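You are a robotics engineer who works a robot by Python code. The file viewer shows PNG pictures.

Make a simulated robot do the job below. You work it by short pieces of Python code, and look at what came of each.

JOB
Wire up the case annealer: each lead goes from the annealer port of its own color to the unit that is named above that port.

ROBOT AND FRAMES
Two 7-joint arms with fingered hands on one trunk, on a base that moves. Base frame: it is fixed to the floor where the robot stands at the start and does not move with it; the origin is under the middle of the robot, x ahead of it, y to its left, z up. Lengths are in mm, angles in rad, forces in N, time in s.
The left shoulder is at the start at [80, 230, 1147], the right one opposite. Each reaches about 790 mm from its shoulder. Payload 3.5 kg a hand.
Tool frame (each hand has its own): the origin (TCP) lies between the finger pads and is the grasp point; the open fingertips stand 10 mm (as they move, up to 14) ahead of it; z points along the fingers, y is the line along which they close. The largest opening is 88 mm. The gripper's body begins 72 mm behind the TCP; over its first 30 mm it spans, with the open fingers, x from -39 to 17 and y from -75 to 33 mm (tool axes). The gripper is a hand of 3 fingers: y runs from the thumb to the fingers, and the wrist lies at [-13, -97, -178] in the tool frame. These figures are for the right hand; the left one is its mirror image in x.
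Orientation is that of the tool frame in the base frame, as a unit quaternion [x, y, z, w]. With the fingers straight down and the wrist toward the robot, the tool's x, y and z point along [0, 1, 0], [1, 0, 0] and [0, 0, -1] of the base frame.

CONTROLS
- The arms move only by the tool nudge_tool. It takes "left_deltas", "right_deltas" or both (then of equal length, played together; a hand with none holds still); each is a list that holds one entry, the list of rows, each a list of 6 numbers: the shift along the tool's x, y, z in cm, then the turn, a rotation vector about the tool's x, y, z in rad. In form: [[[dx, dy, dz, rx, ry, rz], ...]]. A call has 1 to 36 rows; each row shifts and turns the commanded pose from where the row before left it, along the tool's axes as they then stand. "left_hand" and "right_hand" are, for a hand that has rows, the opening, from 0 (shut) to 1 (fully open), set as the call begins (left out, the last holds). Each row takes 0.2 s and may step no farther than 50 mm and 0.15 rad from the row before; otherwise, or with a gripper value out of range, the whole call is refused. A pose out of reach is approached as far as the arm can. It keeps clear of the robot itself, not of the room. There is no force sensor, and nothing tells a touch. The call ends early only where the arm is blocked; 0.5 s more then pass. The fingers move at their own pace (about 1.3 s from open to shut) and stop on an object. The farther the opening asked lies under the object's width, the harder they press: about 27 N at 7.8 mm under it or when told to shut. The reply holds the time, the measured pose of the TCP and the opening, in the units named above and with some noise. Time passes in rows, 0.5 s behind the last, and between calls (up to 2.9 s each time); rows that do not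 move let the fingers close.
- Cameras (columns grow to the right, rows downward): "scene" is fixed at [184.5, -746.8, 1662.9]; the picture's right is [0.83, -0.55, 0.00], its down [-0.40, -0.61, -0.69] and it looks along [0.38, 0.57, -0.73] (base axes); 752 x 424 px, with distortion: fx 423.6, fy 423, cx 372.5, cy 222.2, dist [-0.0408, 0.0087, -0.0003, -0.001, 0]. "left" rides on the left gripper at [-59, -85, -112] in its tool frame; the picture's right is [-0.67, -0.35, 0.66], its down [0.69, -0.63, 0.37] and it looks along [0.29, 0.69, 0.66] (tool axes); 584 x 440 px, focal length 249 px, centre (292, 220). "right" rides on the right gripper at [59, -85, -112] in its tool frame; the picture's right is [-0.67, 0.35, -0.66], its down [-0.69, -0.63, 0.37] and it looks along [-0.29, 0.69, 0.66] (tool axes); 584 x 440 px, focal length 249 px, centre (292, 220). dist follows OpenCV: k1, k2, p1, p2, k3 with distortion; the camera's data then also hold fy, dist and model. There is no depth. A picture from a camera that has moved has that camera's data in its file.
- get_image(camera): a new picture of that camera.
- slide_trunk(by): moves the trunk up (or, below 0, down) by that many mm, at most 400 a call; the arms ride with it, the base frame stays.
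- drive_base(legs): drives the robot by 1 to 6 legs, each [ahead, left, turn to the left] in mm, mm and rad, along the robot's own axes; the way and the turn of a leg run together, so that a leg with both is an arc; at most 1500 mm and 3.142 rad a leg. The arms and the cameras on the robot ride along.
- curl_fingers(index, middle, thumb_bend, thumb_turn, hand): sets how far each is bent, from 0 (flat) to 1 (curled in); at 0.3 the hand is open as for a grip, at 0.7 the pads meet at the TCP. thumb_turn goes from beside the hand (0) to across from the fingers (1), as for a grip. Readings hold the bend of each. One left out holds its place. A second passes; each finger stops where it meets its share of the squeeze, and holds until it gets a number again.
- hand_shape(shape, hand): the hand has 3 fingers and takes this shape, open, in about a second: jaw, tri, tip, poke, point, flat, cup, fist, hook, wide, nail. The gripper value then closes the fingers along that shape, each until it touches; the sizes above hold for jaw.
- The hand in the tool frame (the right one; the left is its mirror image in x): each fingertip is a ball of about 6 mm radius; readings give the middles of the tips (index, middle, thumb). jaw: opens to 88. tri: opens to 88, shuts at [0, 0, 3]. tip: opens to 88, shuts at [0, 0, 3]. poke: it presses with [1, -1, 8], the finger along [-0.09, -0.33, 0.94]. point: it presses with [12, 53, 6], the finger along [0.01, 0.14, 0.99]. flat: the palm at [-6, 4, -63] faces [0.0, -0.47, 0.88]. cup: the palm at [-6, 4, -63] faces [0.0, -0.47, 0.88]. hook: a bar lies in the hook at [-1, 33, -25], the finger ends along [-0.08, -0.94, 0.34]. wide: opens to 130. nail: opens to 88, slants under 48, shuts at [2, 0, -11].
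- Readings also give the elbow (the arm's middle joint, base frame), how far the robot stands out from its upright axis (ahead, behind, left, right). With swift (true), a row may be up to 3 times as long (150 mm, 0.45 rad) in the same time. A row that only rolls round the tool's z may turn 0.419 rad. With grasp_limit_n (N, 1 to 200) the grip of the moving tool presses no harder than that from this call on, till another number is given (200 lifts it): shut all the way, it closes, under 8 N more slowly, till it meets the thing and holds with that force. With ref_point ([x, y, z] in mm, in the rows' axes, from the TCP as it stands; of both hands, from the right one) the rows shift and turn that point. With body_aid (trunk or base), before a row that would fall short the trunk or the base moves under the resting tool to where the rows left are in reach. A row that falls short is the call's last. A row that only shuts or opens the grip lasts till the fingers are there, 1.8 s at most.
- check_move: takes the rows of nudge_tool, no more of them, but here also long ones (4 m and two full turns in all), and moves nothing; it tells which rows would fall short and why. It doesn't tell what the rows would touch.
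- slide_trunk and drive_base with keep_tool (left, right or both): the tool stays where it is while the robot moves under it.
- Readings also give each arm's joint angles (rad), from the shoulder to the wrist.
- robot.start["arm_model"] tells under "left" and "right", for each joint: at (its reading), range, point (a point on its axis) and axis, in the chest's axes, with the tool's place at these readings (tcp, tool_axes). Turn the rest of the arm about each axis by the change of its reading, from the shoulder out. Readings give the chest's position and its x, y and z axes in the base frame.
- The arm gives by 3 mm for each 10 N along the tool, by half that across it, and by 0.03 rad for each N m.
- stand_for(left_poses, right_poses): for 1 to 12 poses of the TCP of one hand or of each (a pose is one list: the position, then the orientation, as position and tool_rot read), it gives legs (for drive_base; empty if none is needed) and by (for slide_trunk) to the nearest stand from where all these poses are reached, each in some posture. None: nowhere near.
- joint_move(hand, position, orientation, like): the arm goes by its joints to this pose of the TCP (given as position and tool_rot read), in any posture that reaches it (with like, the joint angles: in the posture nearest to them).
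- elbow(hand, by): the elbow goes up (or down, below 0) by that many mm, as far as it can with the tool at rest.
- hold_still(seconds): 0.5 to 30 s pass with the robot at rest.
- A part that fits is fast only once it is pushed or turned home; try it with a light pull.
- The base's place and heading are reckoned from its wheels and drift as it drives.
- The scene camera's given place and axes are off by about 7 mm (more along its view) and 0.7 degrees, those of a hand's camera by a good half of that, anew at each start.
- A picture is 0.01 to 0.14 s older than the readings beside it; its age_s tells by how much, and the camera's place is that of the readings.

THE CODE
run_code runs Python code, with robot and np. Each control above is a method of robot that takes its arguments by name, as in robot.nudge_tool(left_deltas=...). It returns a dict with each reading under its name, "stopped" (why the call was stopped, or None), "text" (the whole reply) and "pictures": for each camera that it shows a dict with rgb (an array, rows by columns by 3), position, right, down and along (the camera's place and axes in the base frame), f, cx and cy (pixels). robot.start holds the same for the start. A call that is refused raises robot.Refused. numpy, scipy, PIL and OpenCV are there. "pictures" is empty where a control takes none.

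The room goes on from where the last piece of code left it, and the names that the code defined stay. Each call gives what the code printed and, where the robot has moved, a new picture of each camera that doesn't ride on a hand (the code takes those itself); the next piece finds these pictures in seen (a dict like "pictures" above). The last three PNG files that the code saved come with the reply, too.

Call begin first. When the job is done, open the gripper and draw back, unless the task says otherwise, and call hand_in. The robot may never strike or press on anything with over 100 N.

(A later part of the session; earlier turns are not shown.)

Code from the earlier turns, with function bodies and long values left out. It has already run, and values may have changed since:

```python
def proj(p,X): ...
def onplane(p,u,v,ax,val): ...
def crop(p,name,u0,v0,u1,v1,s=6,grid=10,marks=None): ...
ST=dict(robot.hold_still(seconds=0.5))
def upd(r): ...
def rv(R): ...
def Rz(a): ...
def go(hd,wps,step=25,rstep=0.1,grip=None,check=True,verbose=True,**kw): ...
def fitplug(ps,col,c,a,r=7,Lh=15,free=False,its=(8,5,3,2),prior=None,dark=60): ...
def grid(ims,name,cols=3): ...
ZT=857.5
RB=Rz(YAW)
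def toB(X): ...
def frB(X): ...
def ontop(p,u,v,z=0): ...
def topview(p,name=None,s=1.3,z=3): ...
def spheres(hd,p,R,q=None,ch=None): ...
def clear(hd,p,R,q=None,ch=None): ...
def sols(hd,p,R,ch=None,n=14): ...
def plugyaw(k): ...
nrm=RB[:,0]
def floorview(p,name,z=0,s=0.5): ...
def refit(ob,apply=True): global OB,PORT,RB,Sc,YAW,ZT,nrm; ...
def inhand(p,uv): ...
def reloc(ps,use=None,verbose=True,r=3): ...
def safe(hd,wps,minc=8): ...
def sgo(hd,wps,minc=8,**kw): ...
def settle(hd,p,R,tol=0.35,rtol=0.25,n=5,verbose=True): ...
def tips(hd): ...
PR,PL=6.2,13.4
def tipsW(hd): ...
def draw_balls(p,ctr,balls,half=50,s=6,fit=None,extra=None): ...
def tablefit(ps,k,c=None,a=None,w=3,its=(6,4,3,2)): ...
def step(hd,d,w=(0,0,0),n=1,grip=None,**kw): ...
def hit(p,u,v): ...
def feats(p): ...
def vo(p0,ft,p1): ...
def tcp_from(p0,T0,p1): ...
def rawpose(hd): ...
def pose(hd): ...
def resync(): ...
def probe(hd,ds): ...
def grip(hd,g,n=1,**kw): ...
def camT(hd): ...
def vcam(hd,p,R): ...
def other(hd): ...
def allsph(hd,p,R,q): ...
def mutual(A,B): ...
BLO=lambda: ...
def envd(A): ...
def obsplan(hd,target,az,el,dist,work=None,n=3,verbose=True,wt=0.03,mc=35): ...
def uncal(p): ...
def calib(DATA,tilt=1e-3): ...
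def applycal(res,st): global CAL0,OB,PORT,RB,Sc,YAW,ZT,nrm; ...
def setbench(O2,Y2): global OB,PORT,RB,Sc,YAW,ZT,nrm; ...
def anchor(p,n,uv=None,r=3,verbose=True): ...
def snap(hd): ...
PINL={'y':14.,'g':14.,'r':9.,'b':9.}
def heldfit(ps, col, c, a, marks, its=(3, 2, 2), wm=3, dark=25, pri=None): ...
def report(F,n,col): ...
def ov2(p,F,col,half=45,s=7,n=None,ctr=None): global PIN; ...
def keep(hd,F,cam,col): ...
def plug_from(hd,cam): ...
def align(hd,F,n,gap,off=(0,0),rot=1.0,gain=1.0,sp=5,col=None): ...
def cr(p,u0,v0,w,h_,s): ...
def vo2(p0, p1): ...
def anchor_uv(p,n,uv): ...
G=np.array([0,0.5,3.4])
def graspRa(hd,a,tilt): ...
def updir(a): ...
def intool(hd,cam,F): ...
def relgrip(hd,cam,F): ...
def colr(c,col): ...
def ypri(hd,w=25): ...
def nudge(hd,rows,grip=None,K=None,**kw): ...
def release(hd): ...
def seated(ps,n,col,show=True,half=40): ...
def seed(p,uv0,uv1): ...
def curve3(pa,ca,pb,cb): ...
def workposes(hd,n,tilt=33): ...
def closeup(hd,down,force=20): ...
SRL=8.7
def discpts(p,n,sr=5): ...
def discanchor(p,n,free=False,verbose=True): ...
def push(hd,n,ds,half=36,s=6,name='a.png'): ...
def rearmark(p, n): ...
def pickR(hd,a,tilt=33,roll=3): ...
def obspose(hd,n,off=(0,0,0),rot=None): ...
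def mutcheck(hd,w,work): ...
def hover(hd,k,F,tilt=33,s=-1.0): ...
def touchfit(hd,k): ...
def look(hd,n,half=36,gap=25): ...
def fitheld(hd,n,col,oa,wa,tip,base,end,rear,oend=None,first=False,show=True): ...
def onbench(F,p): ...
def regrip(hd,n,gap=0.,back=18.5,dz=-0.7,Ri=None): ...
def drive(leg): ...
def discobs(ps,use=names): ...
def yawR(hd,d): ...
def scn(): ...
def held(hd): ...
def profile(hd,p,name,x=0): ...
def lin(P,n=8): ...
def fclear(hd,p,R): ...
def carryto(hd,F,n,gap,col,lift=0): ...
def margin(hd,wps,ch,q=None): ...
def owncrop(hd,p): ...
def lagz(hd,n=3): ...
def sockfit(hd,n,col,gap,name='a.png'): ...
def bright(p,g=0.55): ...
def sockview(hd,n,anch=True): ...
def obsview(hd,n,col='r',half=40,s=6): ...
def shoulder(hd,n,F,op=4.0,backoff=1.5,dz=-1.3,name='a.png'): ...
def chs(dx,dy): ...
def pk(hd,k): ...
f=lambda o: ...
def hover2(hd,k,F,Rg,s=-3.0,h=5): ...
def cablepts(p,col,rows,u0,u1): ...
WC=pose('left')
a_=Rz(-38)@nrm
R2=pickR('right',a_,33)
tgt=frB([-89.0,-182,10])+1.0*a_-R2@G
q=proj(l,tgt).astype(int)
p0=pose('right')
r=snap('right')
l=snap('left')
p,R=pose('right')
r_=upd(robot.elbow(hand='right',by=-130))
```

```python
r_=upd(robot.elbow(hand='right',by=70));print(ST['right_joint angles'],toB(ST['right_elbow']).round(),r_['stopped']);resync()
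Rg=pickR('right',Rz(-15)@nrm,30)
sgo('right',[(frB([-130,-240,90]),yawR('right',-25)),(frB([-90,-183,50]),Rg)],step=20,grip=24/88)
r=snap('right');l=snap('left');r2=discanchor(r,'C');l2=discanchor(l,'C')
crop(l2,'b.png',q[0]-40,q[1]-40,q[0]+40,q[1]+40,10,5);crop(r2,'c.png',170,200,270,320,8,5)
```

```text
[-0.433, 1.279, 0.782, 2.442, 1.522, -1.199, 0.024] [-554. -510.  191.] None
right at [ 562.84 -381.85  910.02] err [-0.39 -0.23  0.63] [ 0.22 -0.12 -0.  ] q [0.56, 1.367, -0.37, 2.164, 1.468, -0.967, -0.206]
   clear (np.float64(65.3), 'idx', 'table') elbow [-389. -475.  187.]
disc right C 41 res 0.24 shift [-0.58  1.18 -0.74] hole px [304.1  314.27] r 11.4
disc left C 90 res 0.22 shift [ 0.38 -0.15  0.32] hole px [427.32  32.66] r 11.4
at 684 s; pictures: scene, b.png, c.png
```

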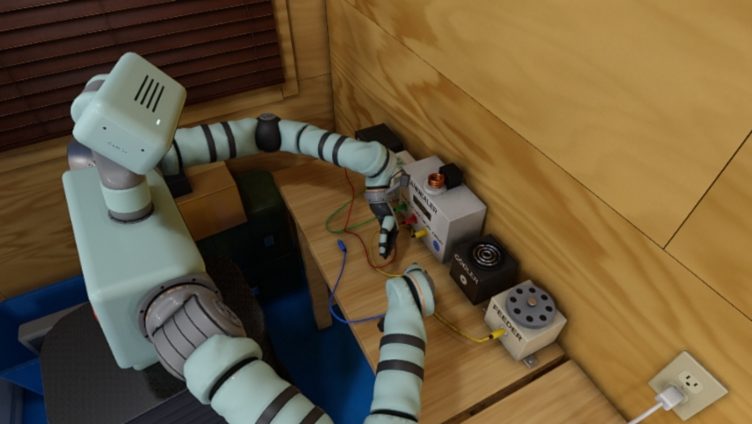

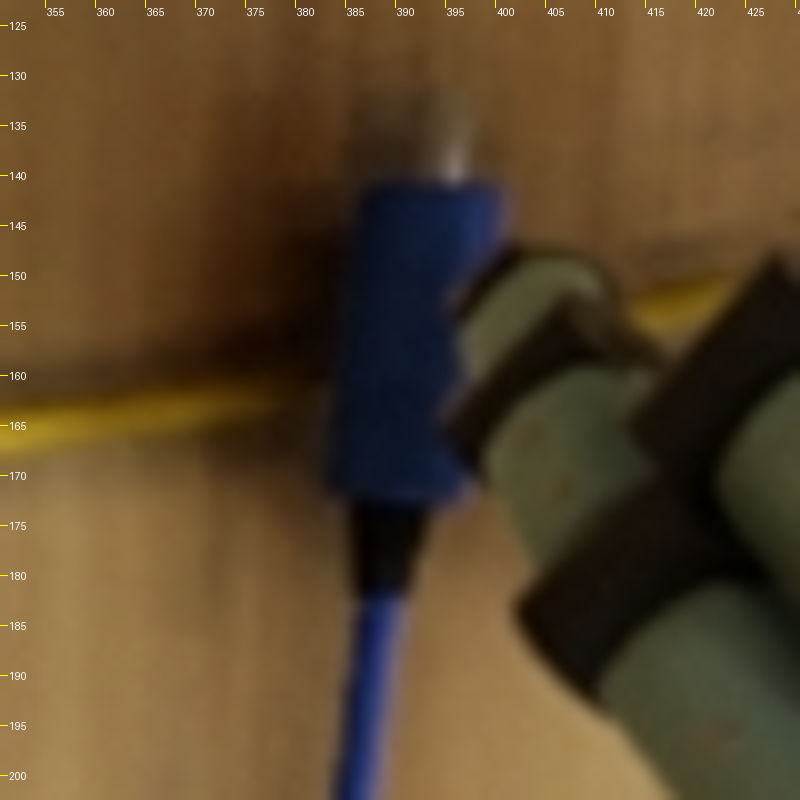

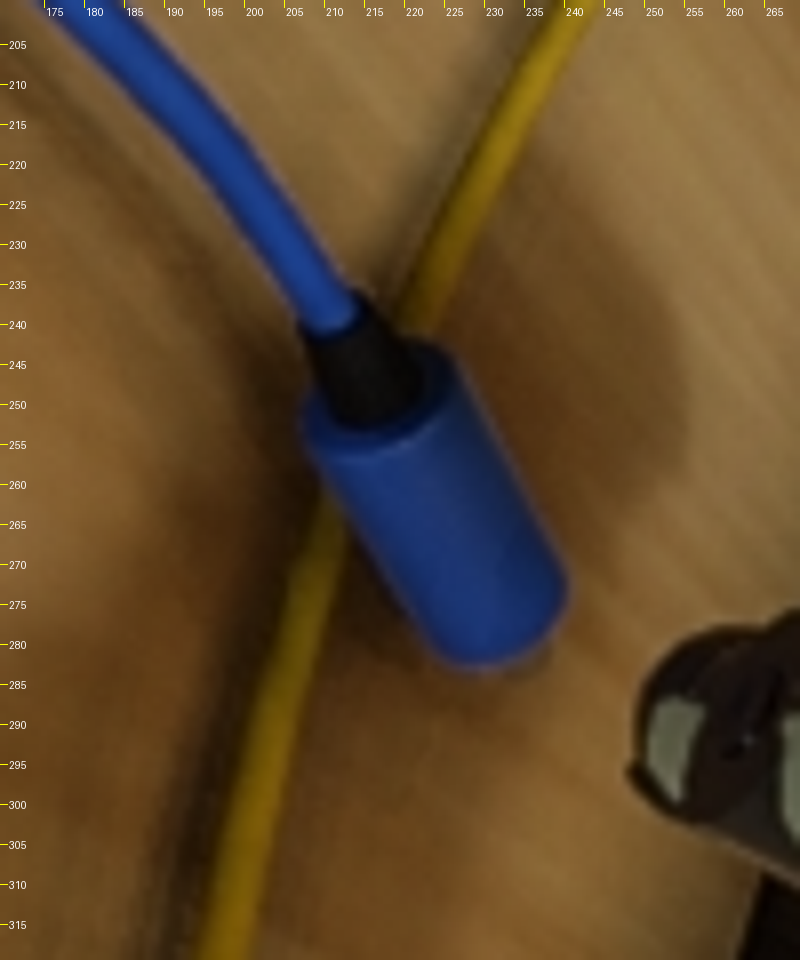

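```python
m=[(0,PL+PINL['b'],395,131.5),(0,PL,393.5,141),(0,-PL,389.7,172),(0,-PL-SRL,388.7,182),(1,-PL,216.8,249.2),(1,-PL-SRL,210.8,238.5)]
F=heldfit([l2,r2],'b',frB([-86,-181,10]),Rz(-15)@nrm,m,dark=15);yw=np.degrees(np.arctan2(*(F['a']@RB)[[1,0]]));pt=np.degrees(np.arcsin(F['a'][2]));print(yw,pt)
grid([ov2(x,F,'b',40,8,None,F['c']) for x in(l2,r2)],'a.png',2)
yl=np.array([toB(onplane(l2,*u,2,ZT+1.9)) for u in[(355,164.8),(375,162.5),(418,152.8)]]);print(yl)
yr=np.array([toB(onplane(r2,*u,2,ZT+1.9)) for u in[(231,219),(221.5,238),(210.5,267),(203,293)]]);print(yr)
Rg=pickR('right',F['a'],33+pt);tp=F['c']-3*F['a']+[0,0,-1.6]-Rg@np.array([0,-0.5,3.0]);print(toB(tp+tips('right')@Rg.T)[[0,2]])
```

```text
marks only [ -86.55 -182.67   10.8 ] [ 0.98 -0.17 -0.05] | fit [ -86.6  -183.46   10.34] [ 0.98 -0.19 -0.09] [63, 92] 0.18 mark res [-0.   0.   0.1  1.4  0.2  0.3 -0.  -0.2  0.   0.8  0.5  2. ]
-10.77764416341694 -5.390440629823069
[[ -90.48 -150.1     1.9 ]
 [ -90.36 -171.71    1.9 ]
 [ -85.45 -222.12    1.9 ]]
[[ -89.63 -149.66    1.9 ]
 [ -90.24 -166.52    1.9 ]
 [ -88.14 -187.61    1.9 ]
 [ -84.5  -203.8     1.9 ]]
[[ -85.94 -165.04    9.17]
 [ -93.19 -201.18    7.5 ]]
at 684 s; pictures: a.png
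```

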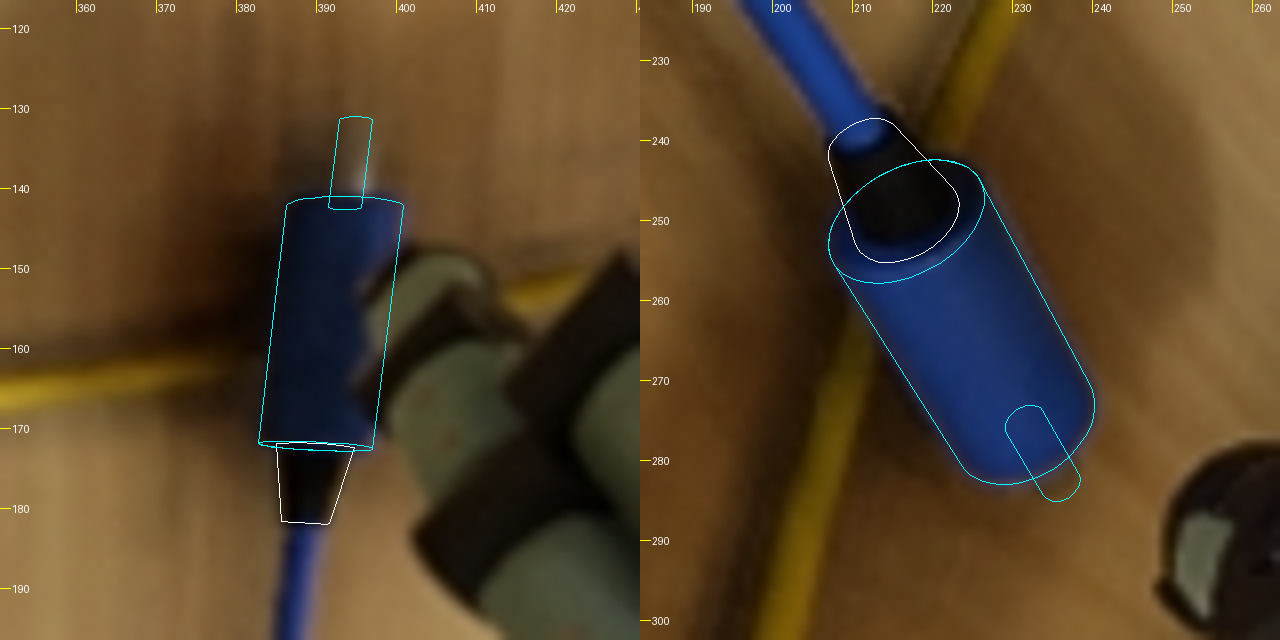

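```python
Rg=pickR('right',F['a'],33+pt+2,1.5);tp=F['c']-3*F['a']+[0,0,-1.3]-Rg@np.array([0,-0.5,3.0])
sgo('right',[(tp+[0,0,15],Rg),(tp+[0,0,4],Rg)],step=6,grip=22/88);go('right',(tp,Rg),step=2)
r=snap('right');l=snap('left');r2=discanchor(r,'C');l2=discanchor(l,'C')
F2=fitplug([l2,r2],'b',F['c'],F['a'],PR,PL,its=(3,2,2),dark=15);print(toB(F2['c']),F2['a']@RB,F2['n'],F2['res']);relgrip('right',r2,F2);relgrip('right',r2,F);print((pose('right')[0]-rawpose('right')[0])@RB)
crop(bright(r,.8),'c.png',235,220,325,330,9,5);grid([draw_balls(x,F['c'],tipsW('right')[[0,2]],40,8,F) for x in(l2,r2)],'a.png',2)
```

```text
right at [ 561.6  -381.39  876.86] err [ 0.04  0.22 -0.27] [-0.07 -0.01  0.1 ] q [0.524, 1.323, -0.408, 2.112, 1.484, -0.916, -0.372]
   clear (np.float64(31.7), 'idx', 'table') elbow [-389. -475.  172.]
right at [ 561.57 -381.21  872.44] err [0.07 0.04 0.15] [-0.09 -0.    0.06] q [0.518, 1.312, -0.414, 2.11, 1.47, -0.911, -0.374]
disc right C 90 res 0.2 shift [-0.5   1.79  0.21] hole px [347.47 331.04] r 11.4
disc left C 90 res 0.23 shift [ 0.31 -0.25  0.39] hole px [426.92  32.12] r 11.4
[ -86.5  -183.09   10.37] [ 0.97 -0.22 -0.07] [38, 48] 0.1871518511225645
plug in tool [-3.9  -1.36  3.96] [-0.83 -0.03  0.55] | pinch rel plug: along -3.6 side 0.2 above -1.6 each [-2.1 -1. ]
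plug in tool [-3.87 -1.75  3.97] [-0.82  0.    0.57] | pinch rel plug: along -3.5 side 0.7 above -1.6 each [-2.2 -1.1]
[0.15 0.11 0.34]
at 686 s; pictures: scene, c.png, a.png
```

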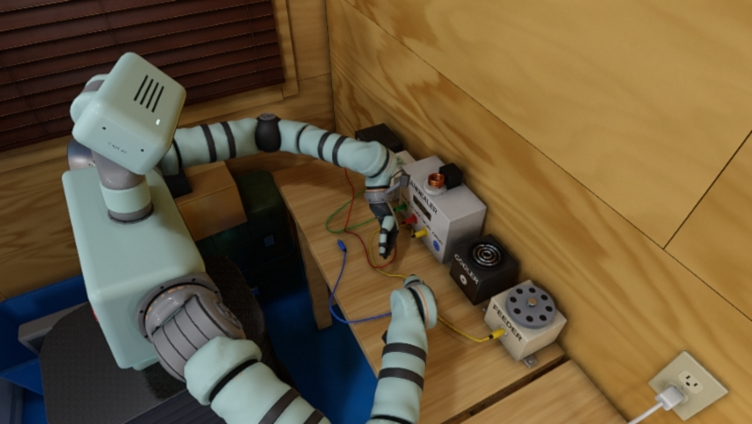

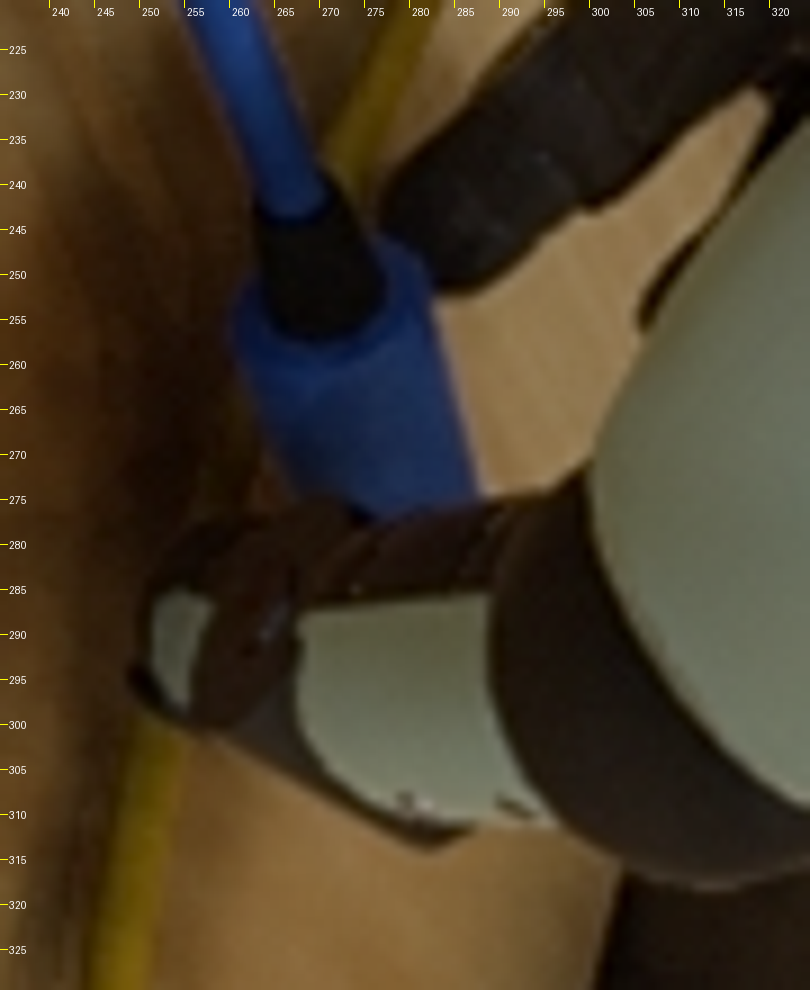

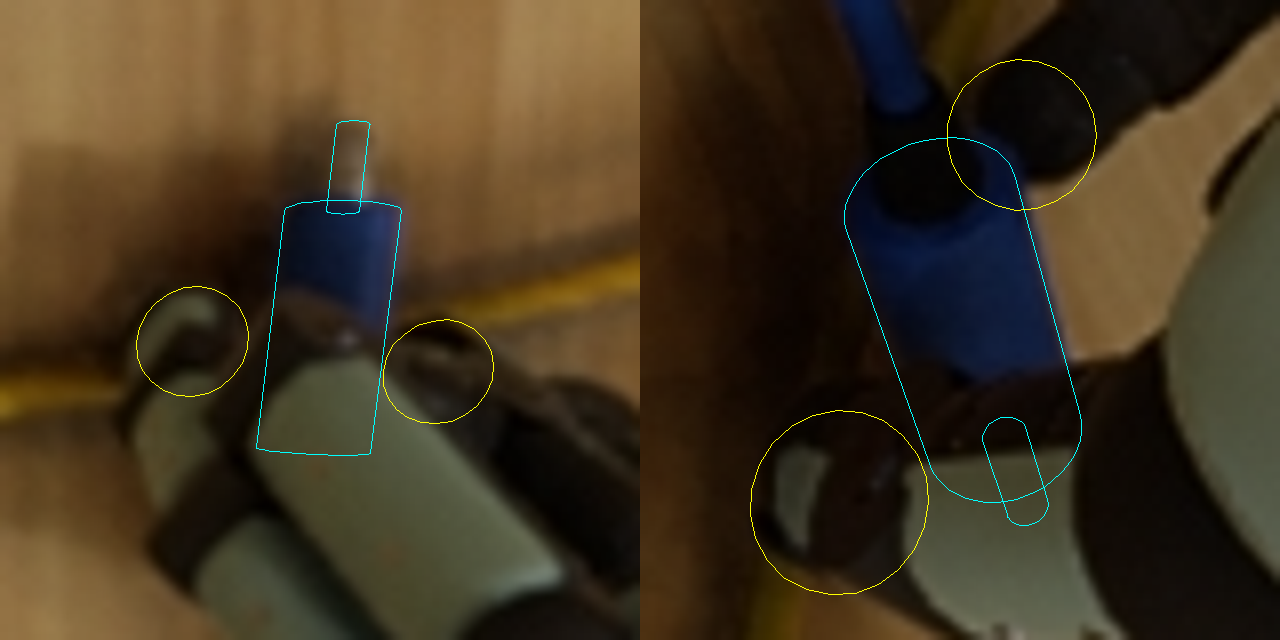

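```python
print(mutcheck('left',WC,[pose('right')]))
sgo('left',WC)
c=closeup('right',0.0,force=7)
keep('right',F2,r2,'b')
F=plug_from('right',c);w=carryto('right',F,'C',10,'b');print(toB(w[0]),np.degrees(rv(w[1]@pickR('right',nrm).T))@RB)
l=snap('left');grid([l['rgb'],c['rgb']],'c.png',2)
sgo('right',[(w[0]-25*nrm+[0,0,-4],w[1]),w],step=9,rstep=.07)
oa,wa=look('right','C',gap=10)
```

```text
[np.float64(16.0)]
left at [ 539.6  -304.03  928.05] err [-0.3   0.12 -0.02] [-0.03  0.01  0.01] q [1.606, 0.23, -1.145, 1.004, 2.337, -1.449, 1.97]
   clear (np.float64(19.6), 'wrist', 'coil') elbow [-263.  245.  210.]
lag z 0.1434229490130292
width 6.2 tips [[1.0, 8.8, 4.1], [-6.5, -3.2, -43.9], [0.1, -10.8, 3.1]]
6.1 [  1.    8.8   4.1   0.1 -10.8   3.1]
6.1 [  1.    8.8   4.1   0.1 -10.8   3.1]
plug in tool [-3.9  -1.36  3.96] [-0.83 -0.03  0.55]
check [-0.  0. -0.]
[ -39.17 -184.7    40.04] [-1.54 -0.65  2.03]
right at [ 612.24 -389.67  900.58] err [0.51 0.05 0.11] [ 0.   -0.11 -0.13] q [0.679, 1.253, -0.424, 1.857, 1.868, -1.007, -0.892]
   clear (np.float64(40.5), 'mid', 'C') elbow [-359. -454.  167.]
6.1 [  1.    8.8   4.1   0.1 -10.8   3.1]
disc left C 90 res 0.22 shift [-0.16 -0.69  0.51] hole px [389.21  47.73] r 11.4
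disc right C 56 res 0.17 shift [-1.65  3.09  0.8 ] hole px [288.79 305.18] r 11.4
tip rel hole [-12.     0.03  -1.4 ] yaw 0.3 pitch -0.1
predicted in observer: tip [387.1   69.36] base [386.7   85.23] end [385.34 140.28] | own: end [267.37 242.01] rear [270.94 253.46]
at 693 s; pictures: scene, c.png, a.png, b.png
```

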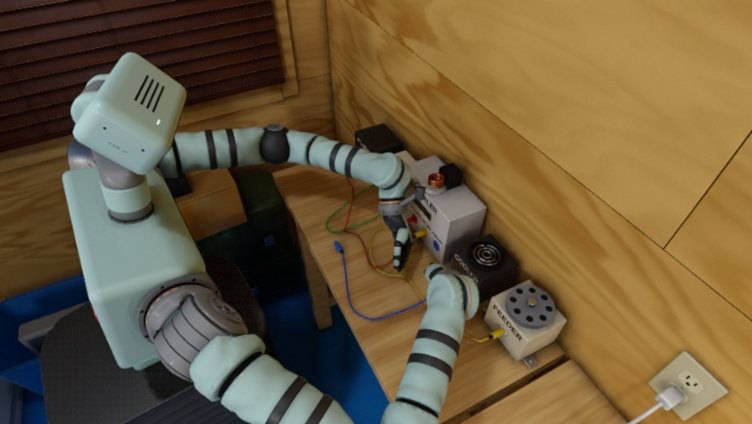

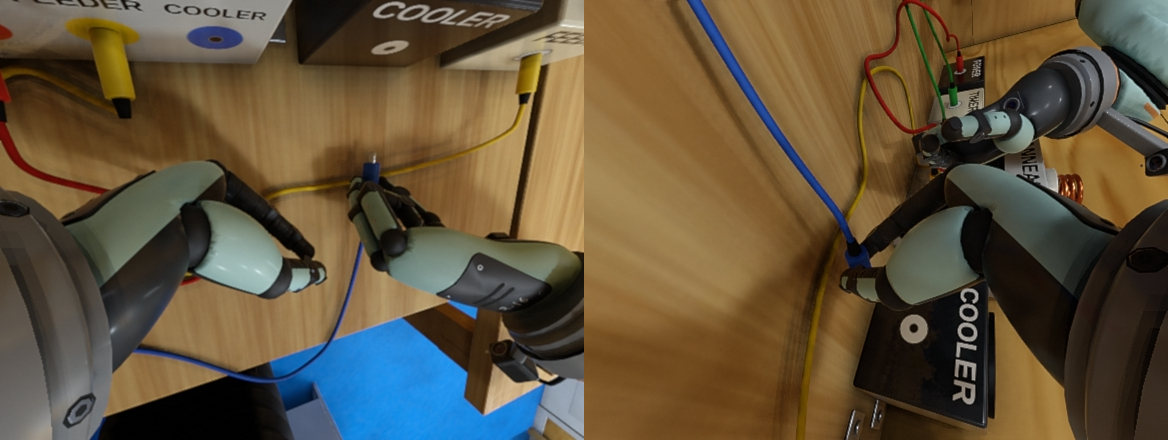

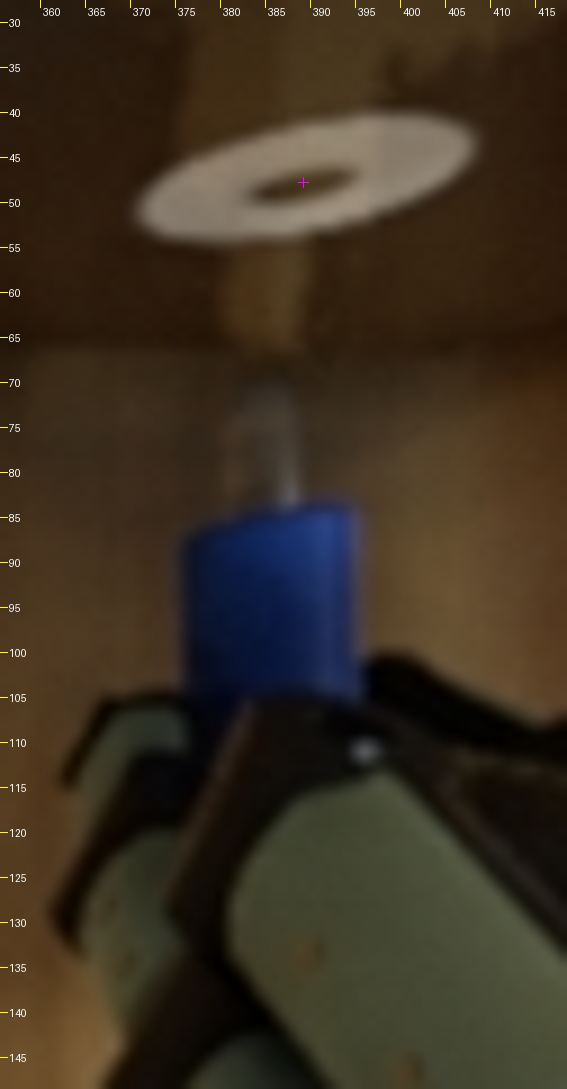

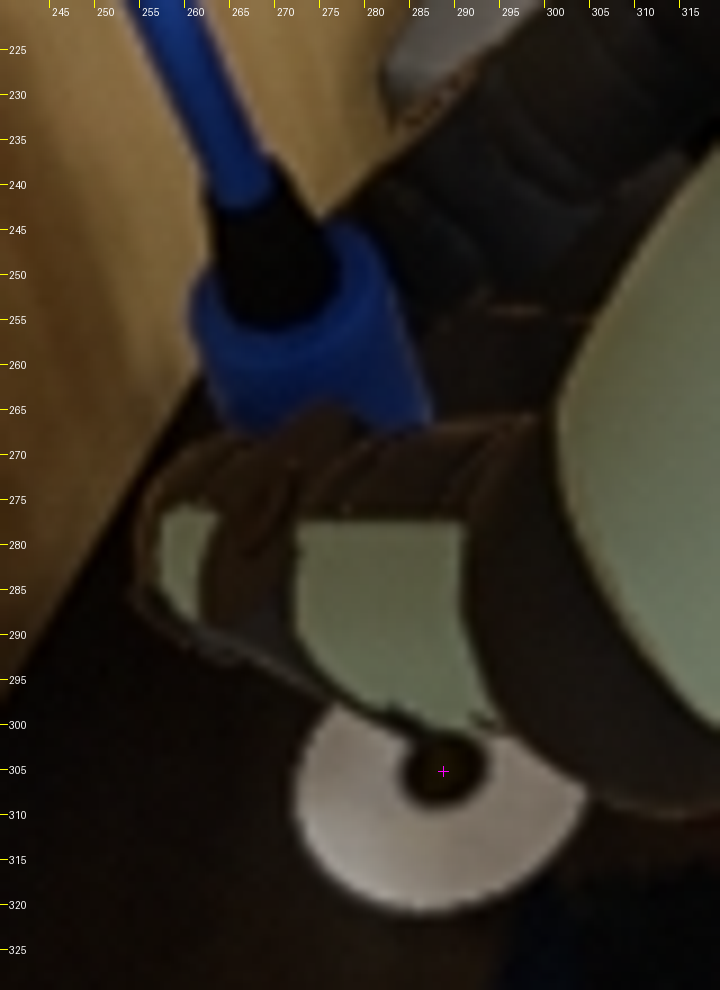

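```python
Fn=fitheld('right','C','b',oa,wa,(384.6,69),(385,85),(266,239.5),(271,252))
align('right',Fn,'C',2.8,rot=.8)
oa,wa=look('right','C',gap=3)
```

```text
marks only [ -34.96 -183.16   38.56] [1.   0.03 0.05] | fit [ -35.37 -183.61   39.35] [1.   0.06 0.07] [57, 29] 0.2 mark res [ 1.2  0.2  0.5  0.5  0.   1.7 -0.1  0.1]
tip rel hole [-12.57   2.87   0.84] yaw 3.7 pitch 3.7
plug in tool [-3.91  0.14  3.18] [-0.87  0.03  0.5 ]
plug in tool [-3.91  0.14  3.18] [-0.87  0.03  0.5 ] | pinch rel plug: along -3.7 side -1.0 above -2.6 each [-3.2 -1.9]
move [ 9.66 -1.46  0.58] turn [ 0.    2.99 -2.97]
6.1 [  1.    8.8   4.1   0.1 -10.8   3.1]
disc left C 80 res 0.23 shift [-0.26 -0.65  0.44] hole px [389.33  47.51] r 11.4
disc right C 45 res 0.22 shift [-0.24 -0.58 -1.16] hole px [288.7  293.09] r 11.4
tip rel hole [-2.5   0.54 -0.04] yaw 0.4 pitch 0.9
predicted in observer: tip [388.46  51.95] base [387.9   68.58] end [385.95 125.94] | own: end [266.03 241.17] rear [270.91 252.08]
at 693 s; pictures: scene, c.png, a.png, b.png
```

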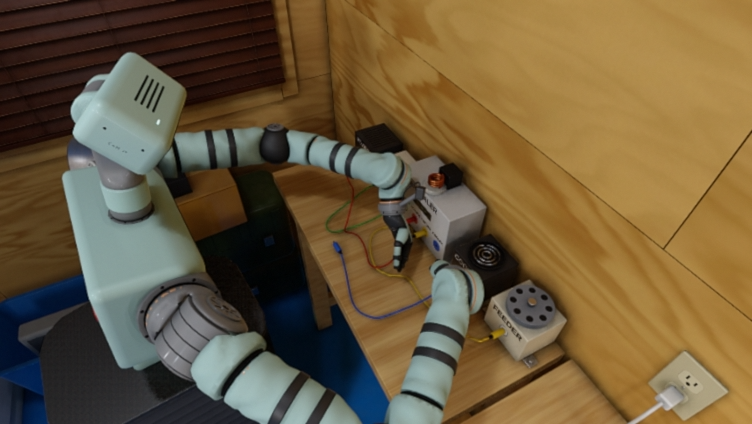

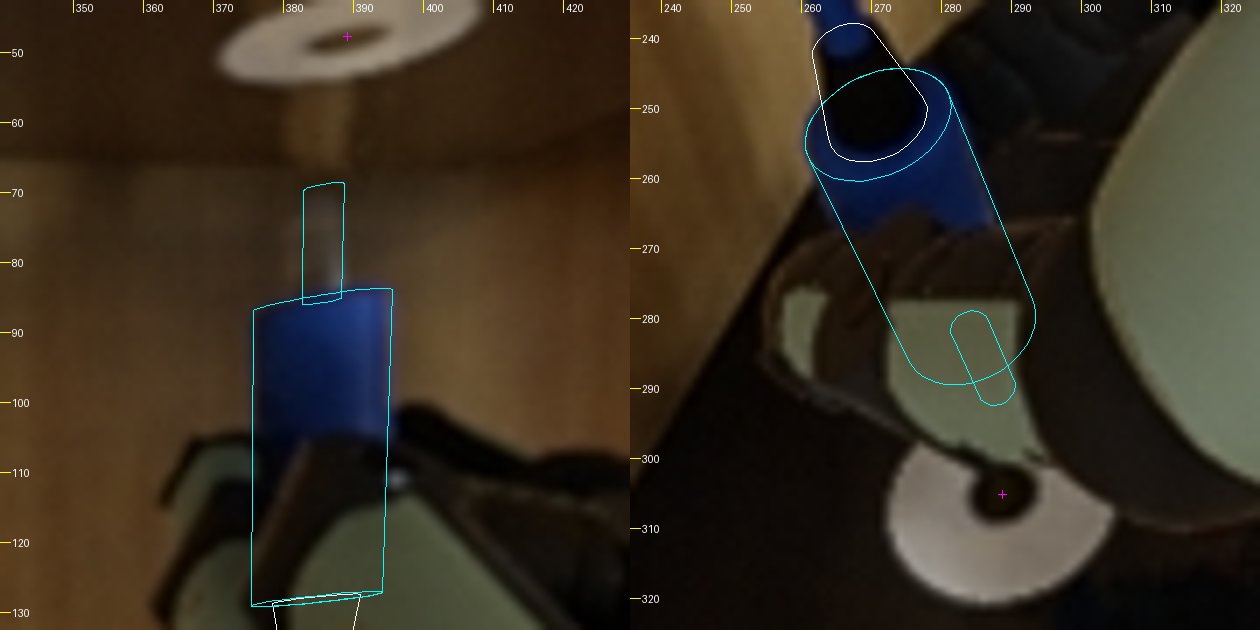

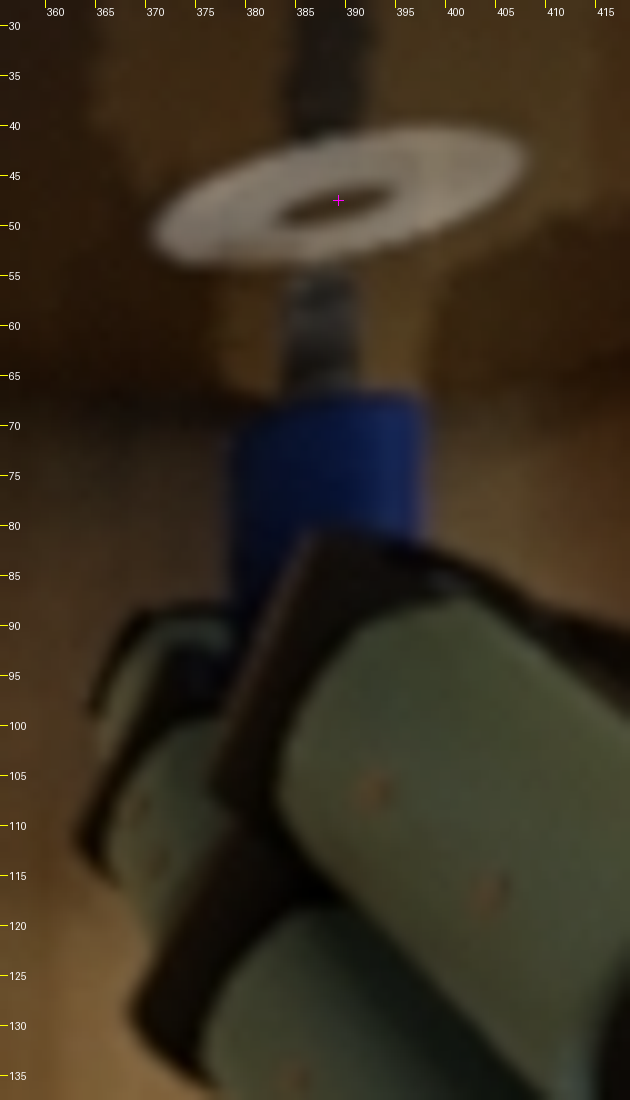

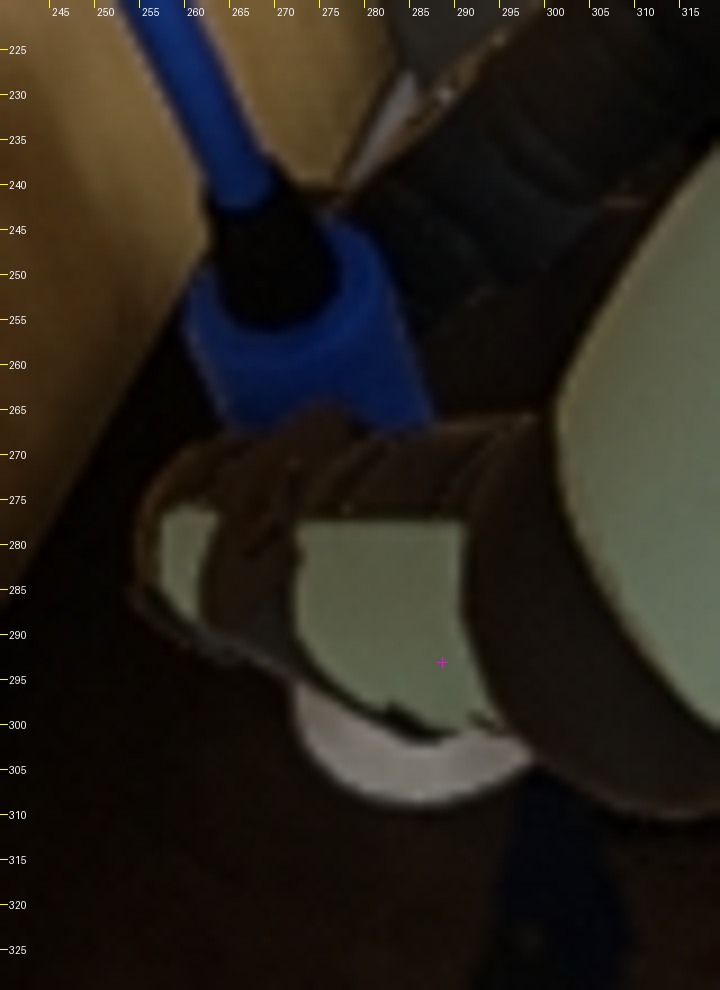

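```python
Fn=fitheld('right','C','b',oa,wa,(388,53.3),(387.7,68),(265.7,239.5),(271,252),show=False)
align('right',Fn,'C',1.5,rot=.5)
a,b=push('right','C',[0,2.5,2,2,2],half=30,s=5)
```

```text
marks only [ -25.12 -184.68   38.51] [ 1.   -0.05 -0.01] | fit [ -25.99 -184.84   39.13] [ 1.   -0.03  0.01] [51, 14] 0.28 mark res [ 1.2  0.1  0.5  1.9 -0.   0.  -0.7 -1.1]
tip rel hole [-3.1  -0.56 -0.64] yaw -1.8 pitch 0.6
plug in tool [-3.18 -0.08  3.28] [-0.87 -0.01  0.5 ]
plug in tool [-3.18 -0.08  3.28] [-0.87 -0.01  0.5 ] | pinch rel plug: along -3.1 side -1.0 above -2.1 each [-2.8 -1.5]
move [1.62 0.13 0.77] turn [-0.    0.28  0.91]
cmd 0 read [0. 0. 0.] lag [-0.    0.11  0.03] w 6.1
cmd 2.5 read [ 3.63 -0.08 -0.5 ] lag [-1.13  0.19  0.53] w 6.1
cmd 4.5 read [ 5.04 -0.02 -1.5 ] lag [-0.54  0.12  1.53] w 6.1
cmd 6.5 read [6.33 0.13 0.6 ] lag [ 0.17 -0.03 -0.57] w 6.1
cmd 8.5 read [ 6.47  0.65 -1.  ] lag [ 2.03 -0.55  1.03] w 6.1
at 698 s; pictures: scene, a.png
```

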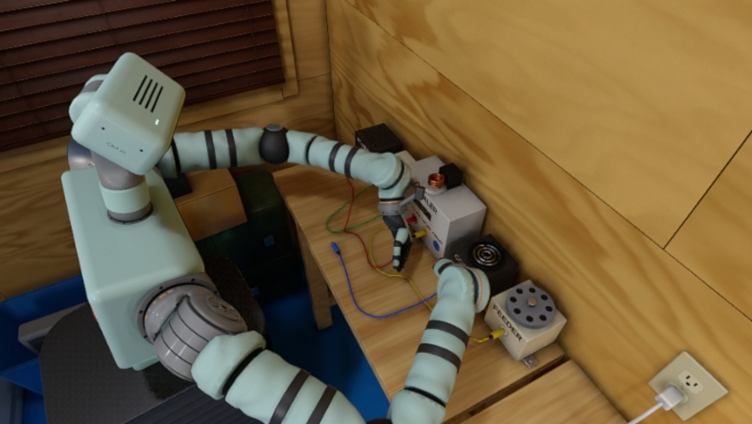

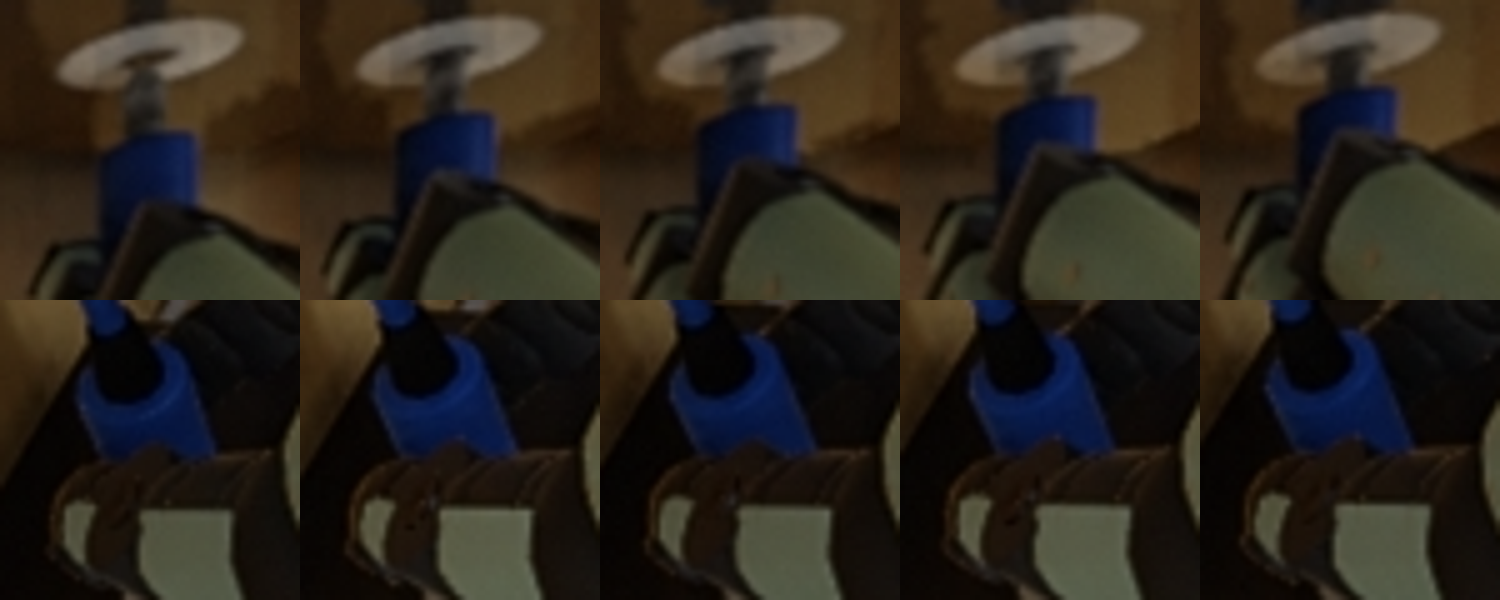

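```python
grip('right',0.0,grasp_limit_n=22);upd(robot.hold_still(seconds=0.6));print(ST['right_grip_width'],clear('right',*pose('right')))
ims=[]
for d in([2.5,0,0],[2.5,0,0],[2,0,0],[2,0,0]):
    step('right',RB@d,n=2,K=0);ims.append(obsview('right','C','b',half=36,s=5))
grid([i[0] for i in ims]+[i[1] for i in ims],'a.png',4)
```

```text
width 5.7 tips [[1.4, 8.0, 2.9], [-7.1, -1.0, -47.8], [-0.1, -9.6, 2.1]]
4.9 (np.float64(18.1), 'mid', 'C')
rearmark 25.1 w 4.9 lag [ 2.65  0.04 -0.17]
rearmark 24.05 w 5.0 lag [ 3.62 -0.64 -1.27]
rearmark 22.1 w 4.9 lag [ 1.04 -1.07  1.13]
rearmark 21.75 w 5.0 lag [ 2.25 -0.36 -0.47]
at 703 s; pictures: scene, a.png
```

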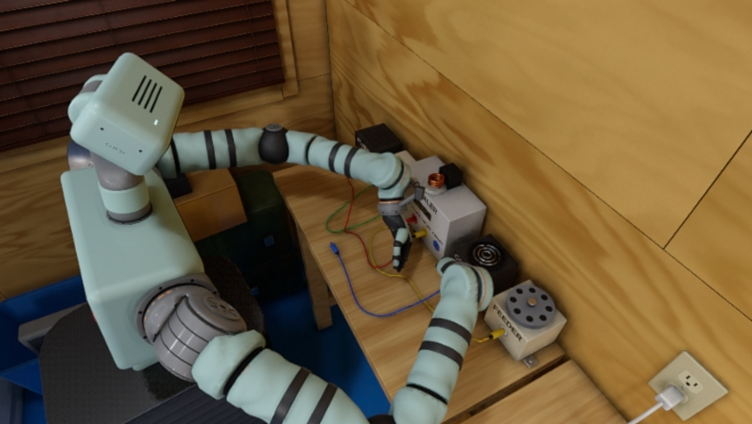

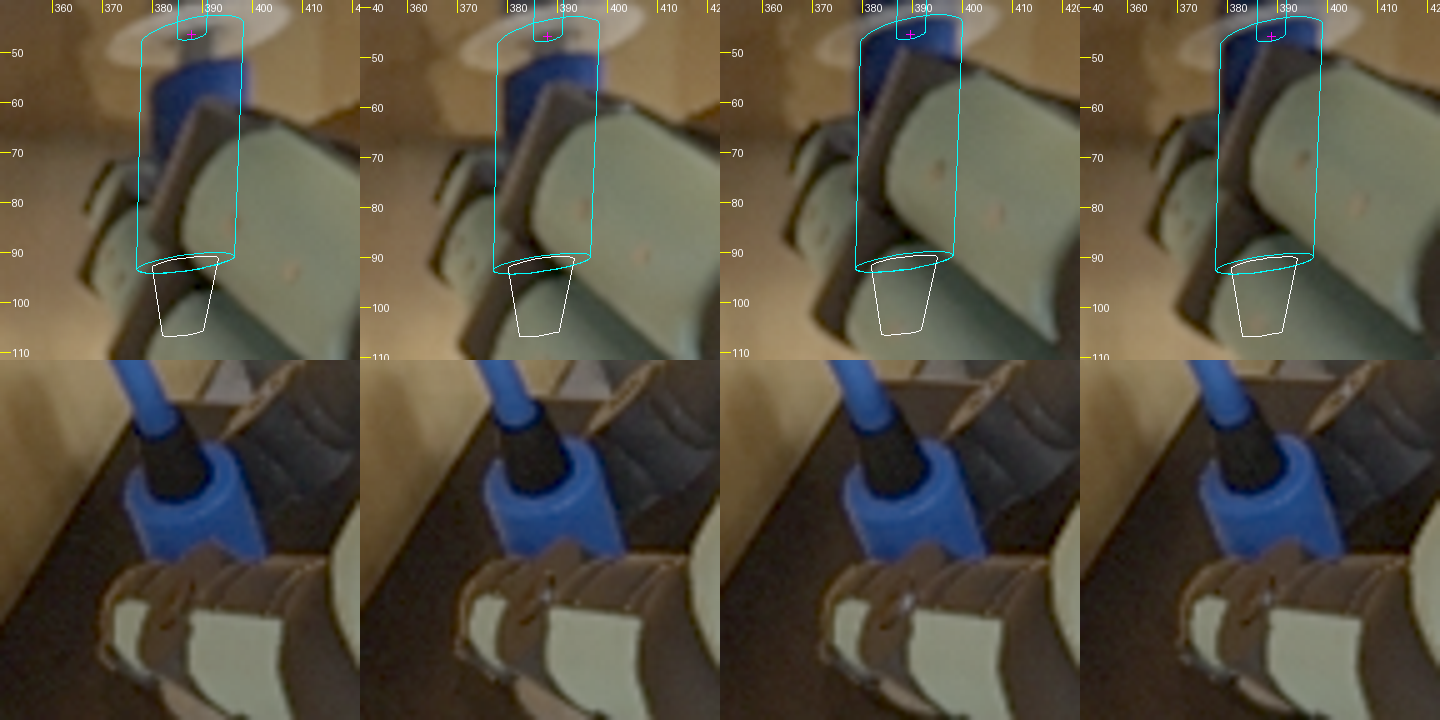

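```python
step('right',nrm*2,n=1,K=0);i=obsview('right','C','b')
step('right',-nrm*3,n=2,K=0);release('right')
o2,w2=discanchor(snap('left'),'C'),discanchor(snap('right'),'C');print(rearmark(o2,'C'))
grid(seated([o2,w2],'C','b'),'a.png',2);F,i=sockfit('right','C','b',0.3)
grid([o2['rgb'],w2['rgb']],'c.png',2)
```

```text
rearmark 20.0 w 4.9 lag [ 5.13 -0.15 -0.27]
width 31.0 tips [[-0.5, 21.0, 2.8], [-6.5, -2.7, -40.2], [0.5, -21.8, 3.2]]
disc left C 72 res 0.24 shift [-0.44 -0.1  -0.08] hole px [388.93  47.2 ] r 11.4
disc right C 70 res 0.2 shift [-1.36  1.96 -0.25] hole px [231.44 295.86] r 11.4
27.85000000000011
gap 0.340187392013031 off [-0.09  0.42] [ 1. -0.  0.] [112, 39]
gap 0.28 yaw 0.5 pitch 0.9 [126, 44] 0.12 w 31.0 lag [ 0.24 -0.03  0.04]
at 708 s; pictures: scene, a.png, c.png
```

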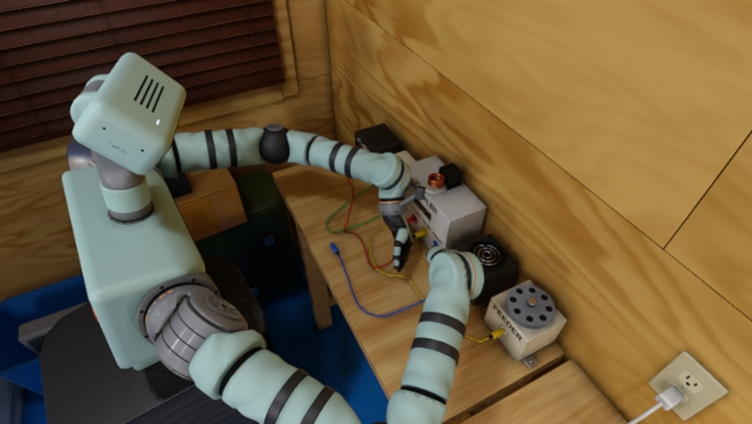

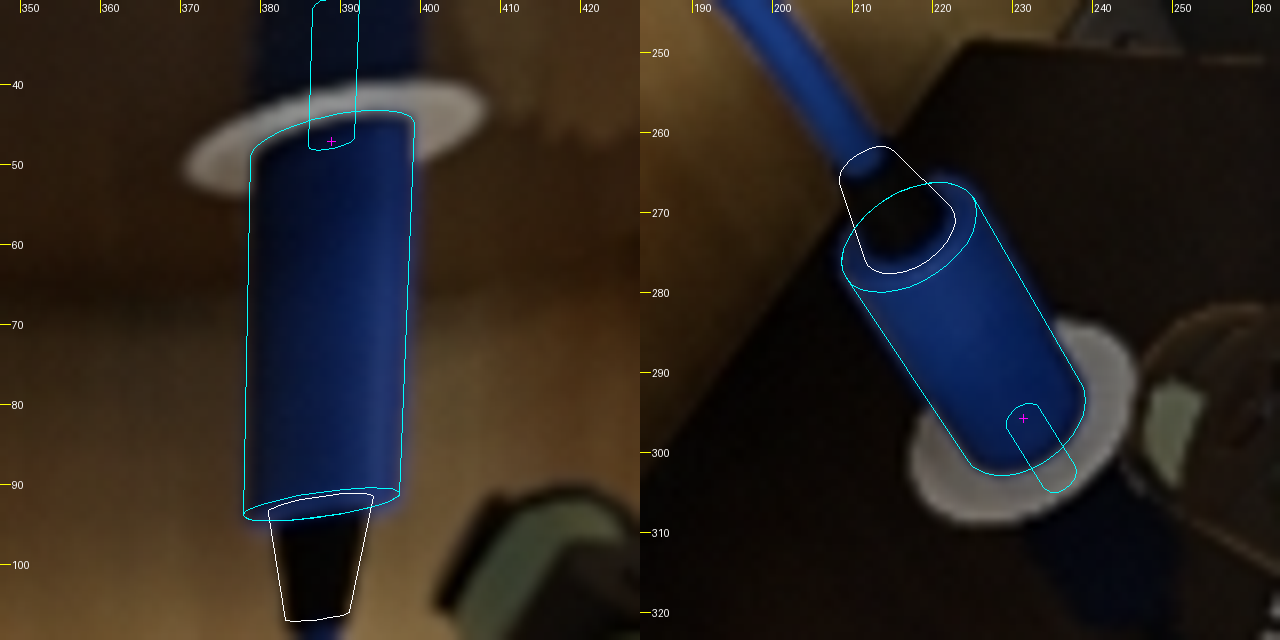

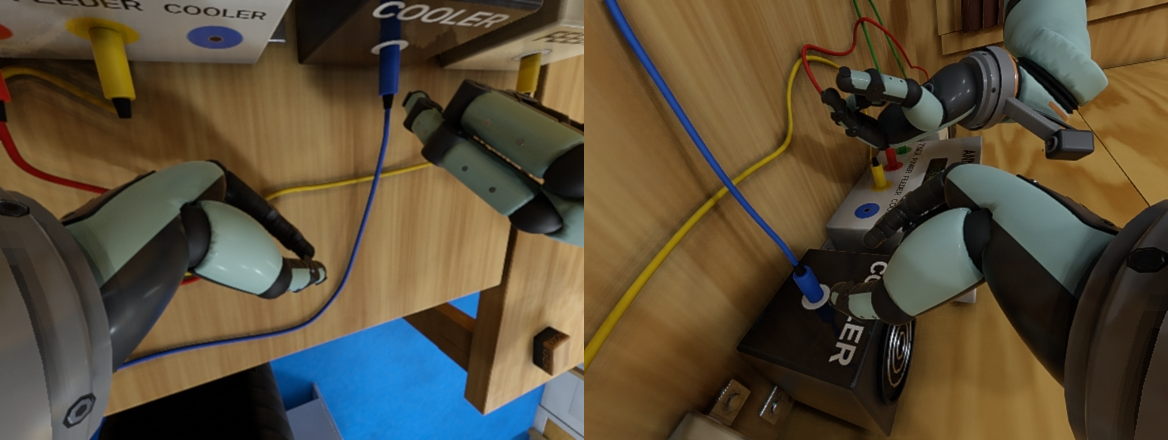

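```python
p,R=pose('left')
sgo('left',[(p+RB@[-25,10,50],R),(frB([-150,190,110]),R)])
l=snap('left');topview(l,'a.png');grid([l['rgb']],'b.png',1)
print(proj(l,frB([-215,45,6])))
```

```text
left at [545.53  -4.38 970.26] err [ 0.35 -0.27  0.39] [ 0.03 -0.01 -0.08] q [1.382, 1.04, -1.026, 1.524, 2.662, -1.719, 1.852]
   clear (np.float64(86.2), 'mid', 'table') elbow [-350.  480.  235.]
[386.82 250.07]
at 712 s; pictures: scene, a.png, b.png
```

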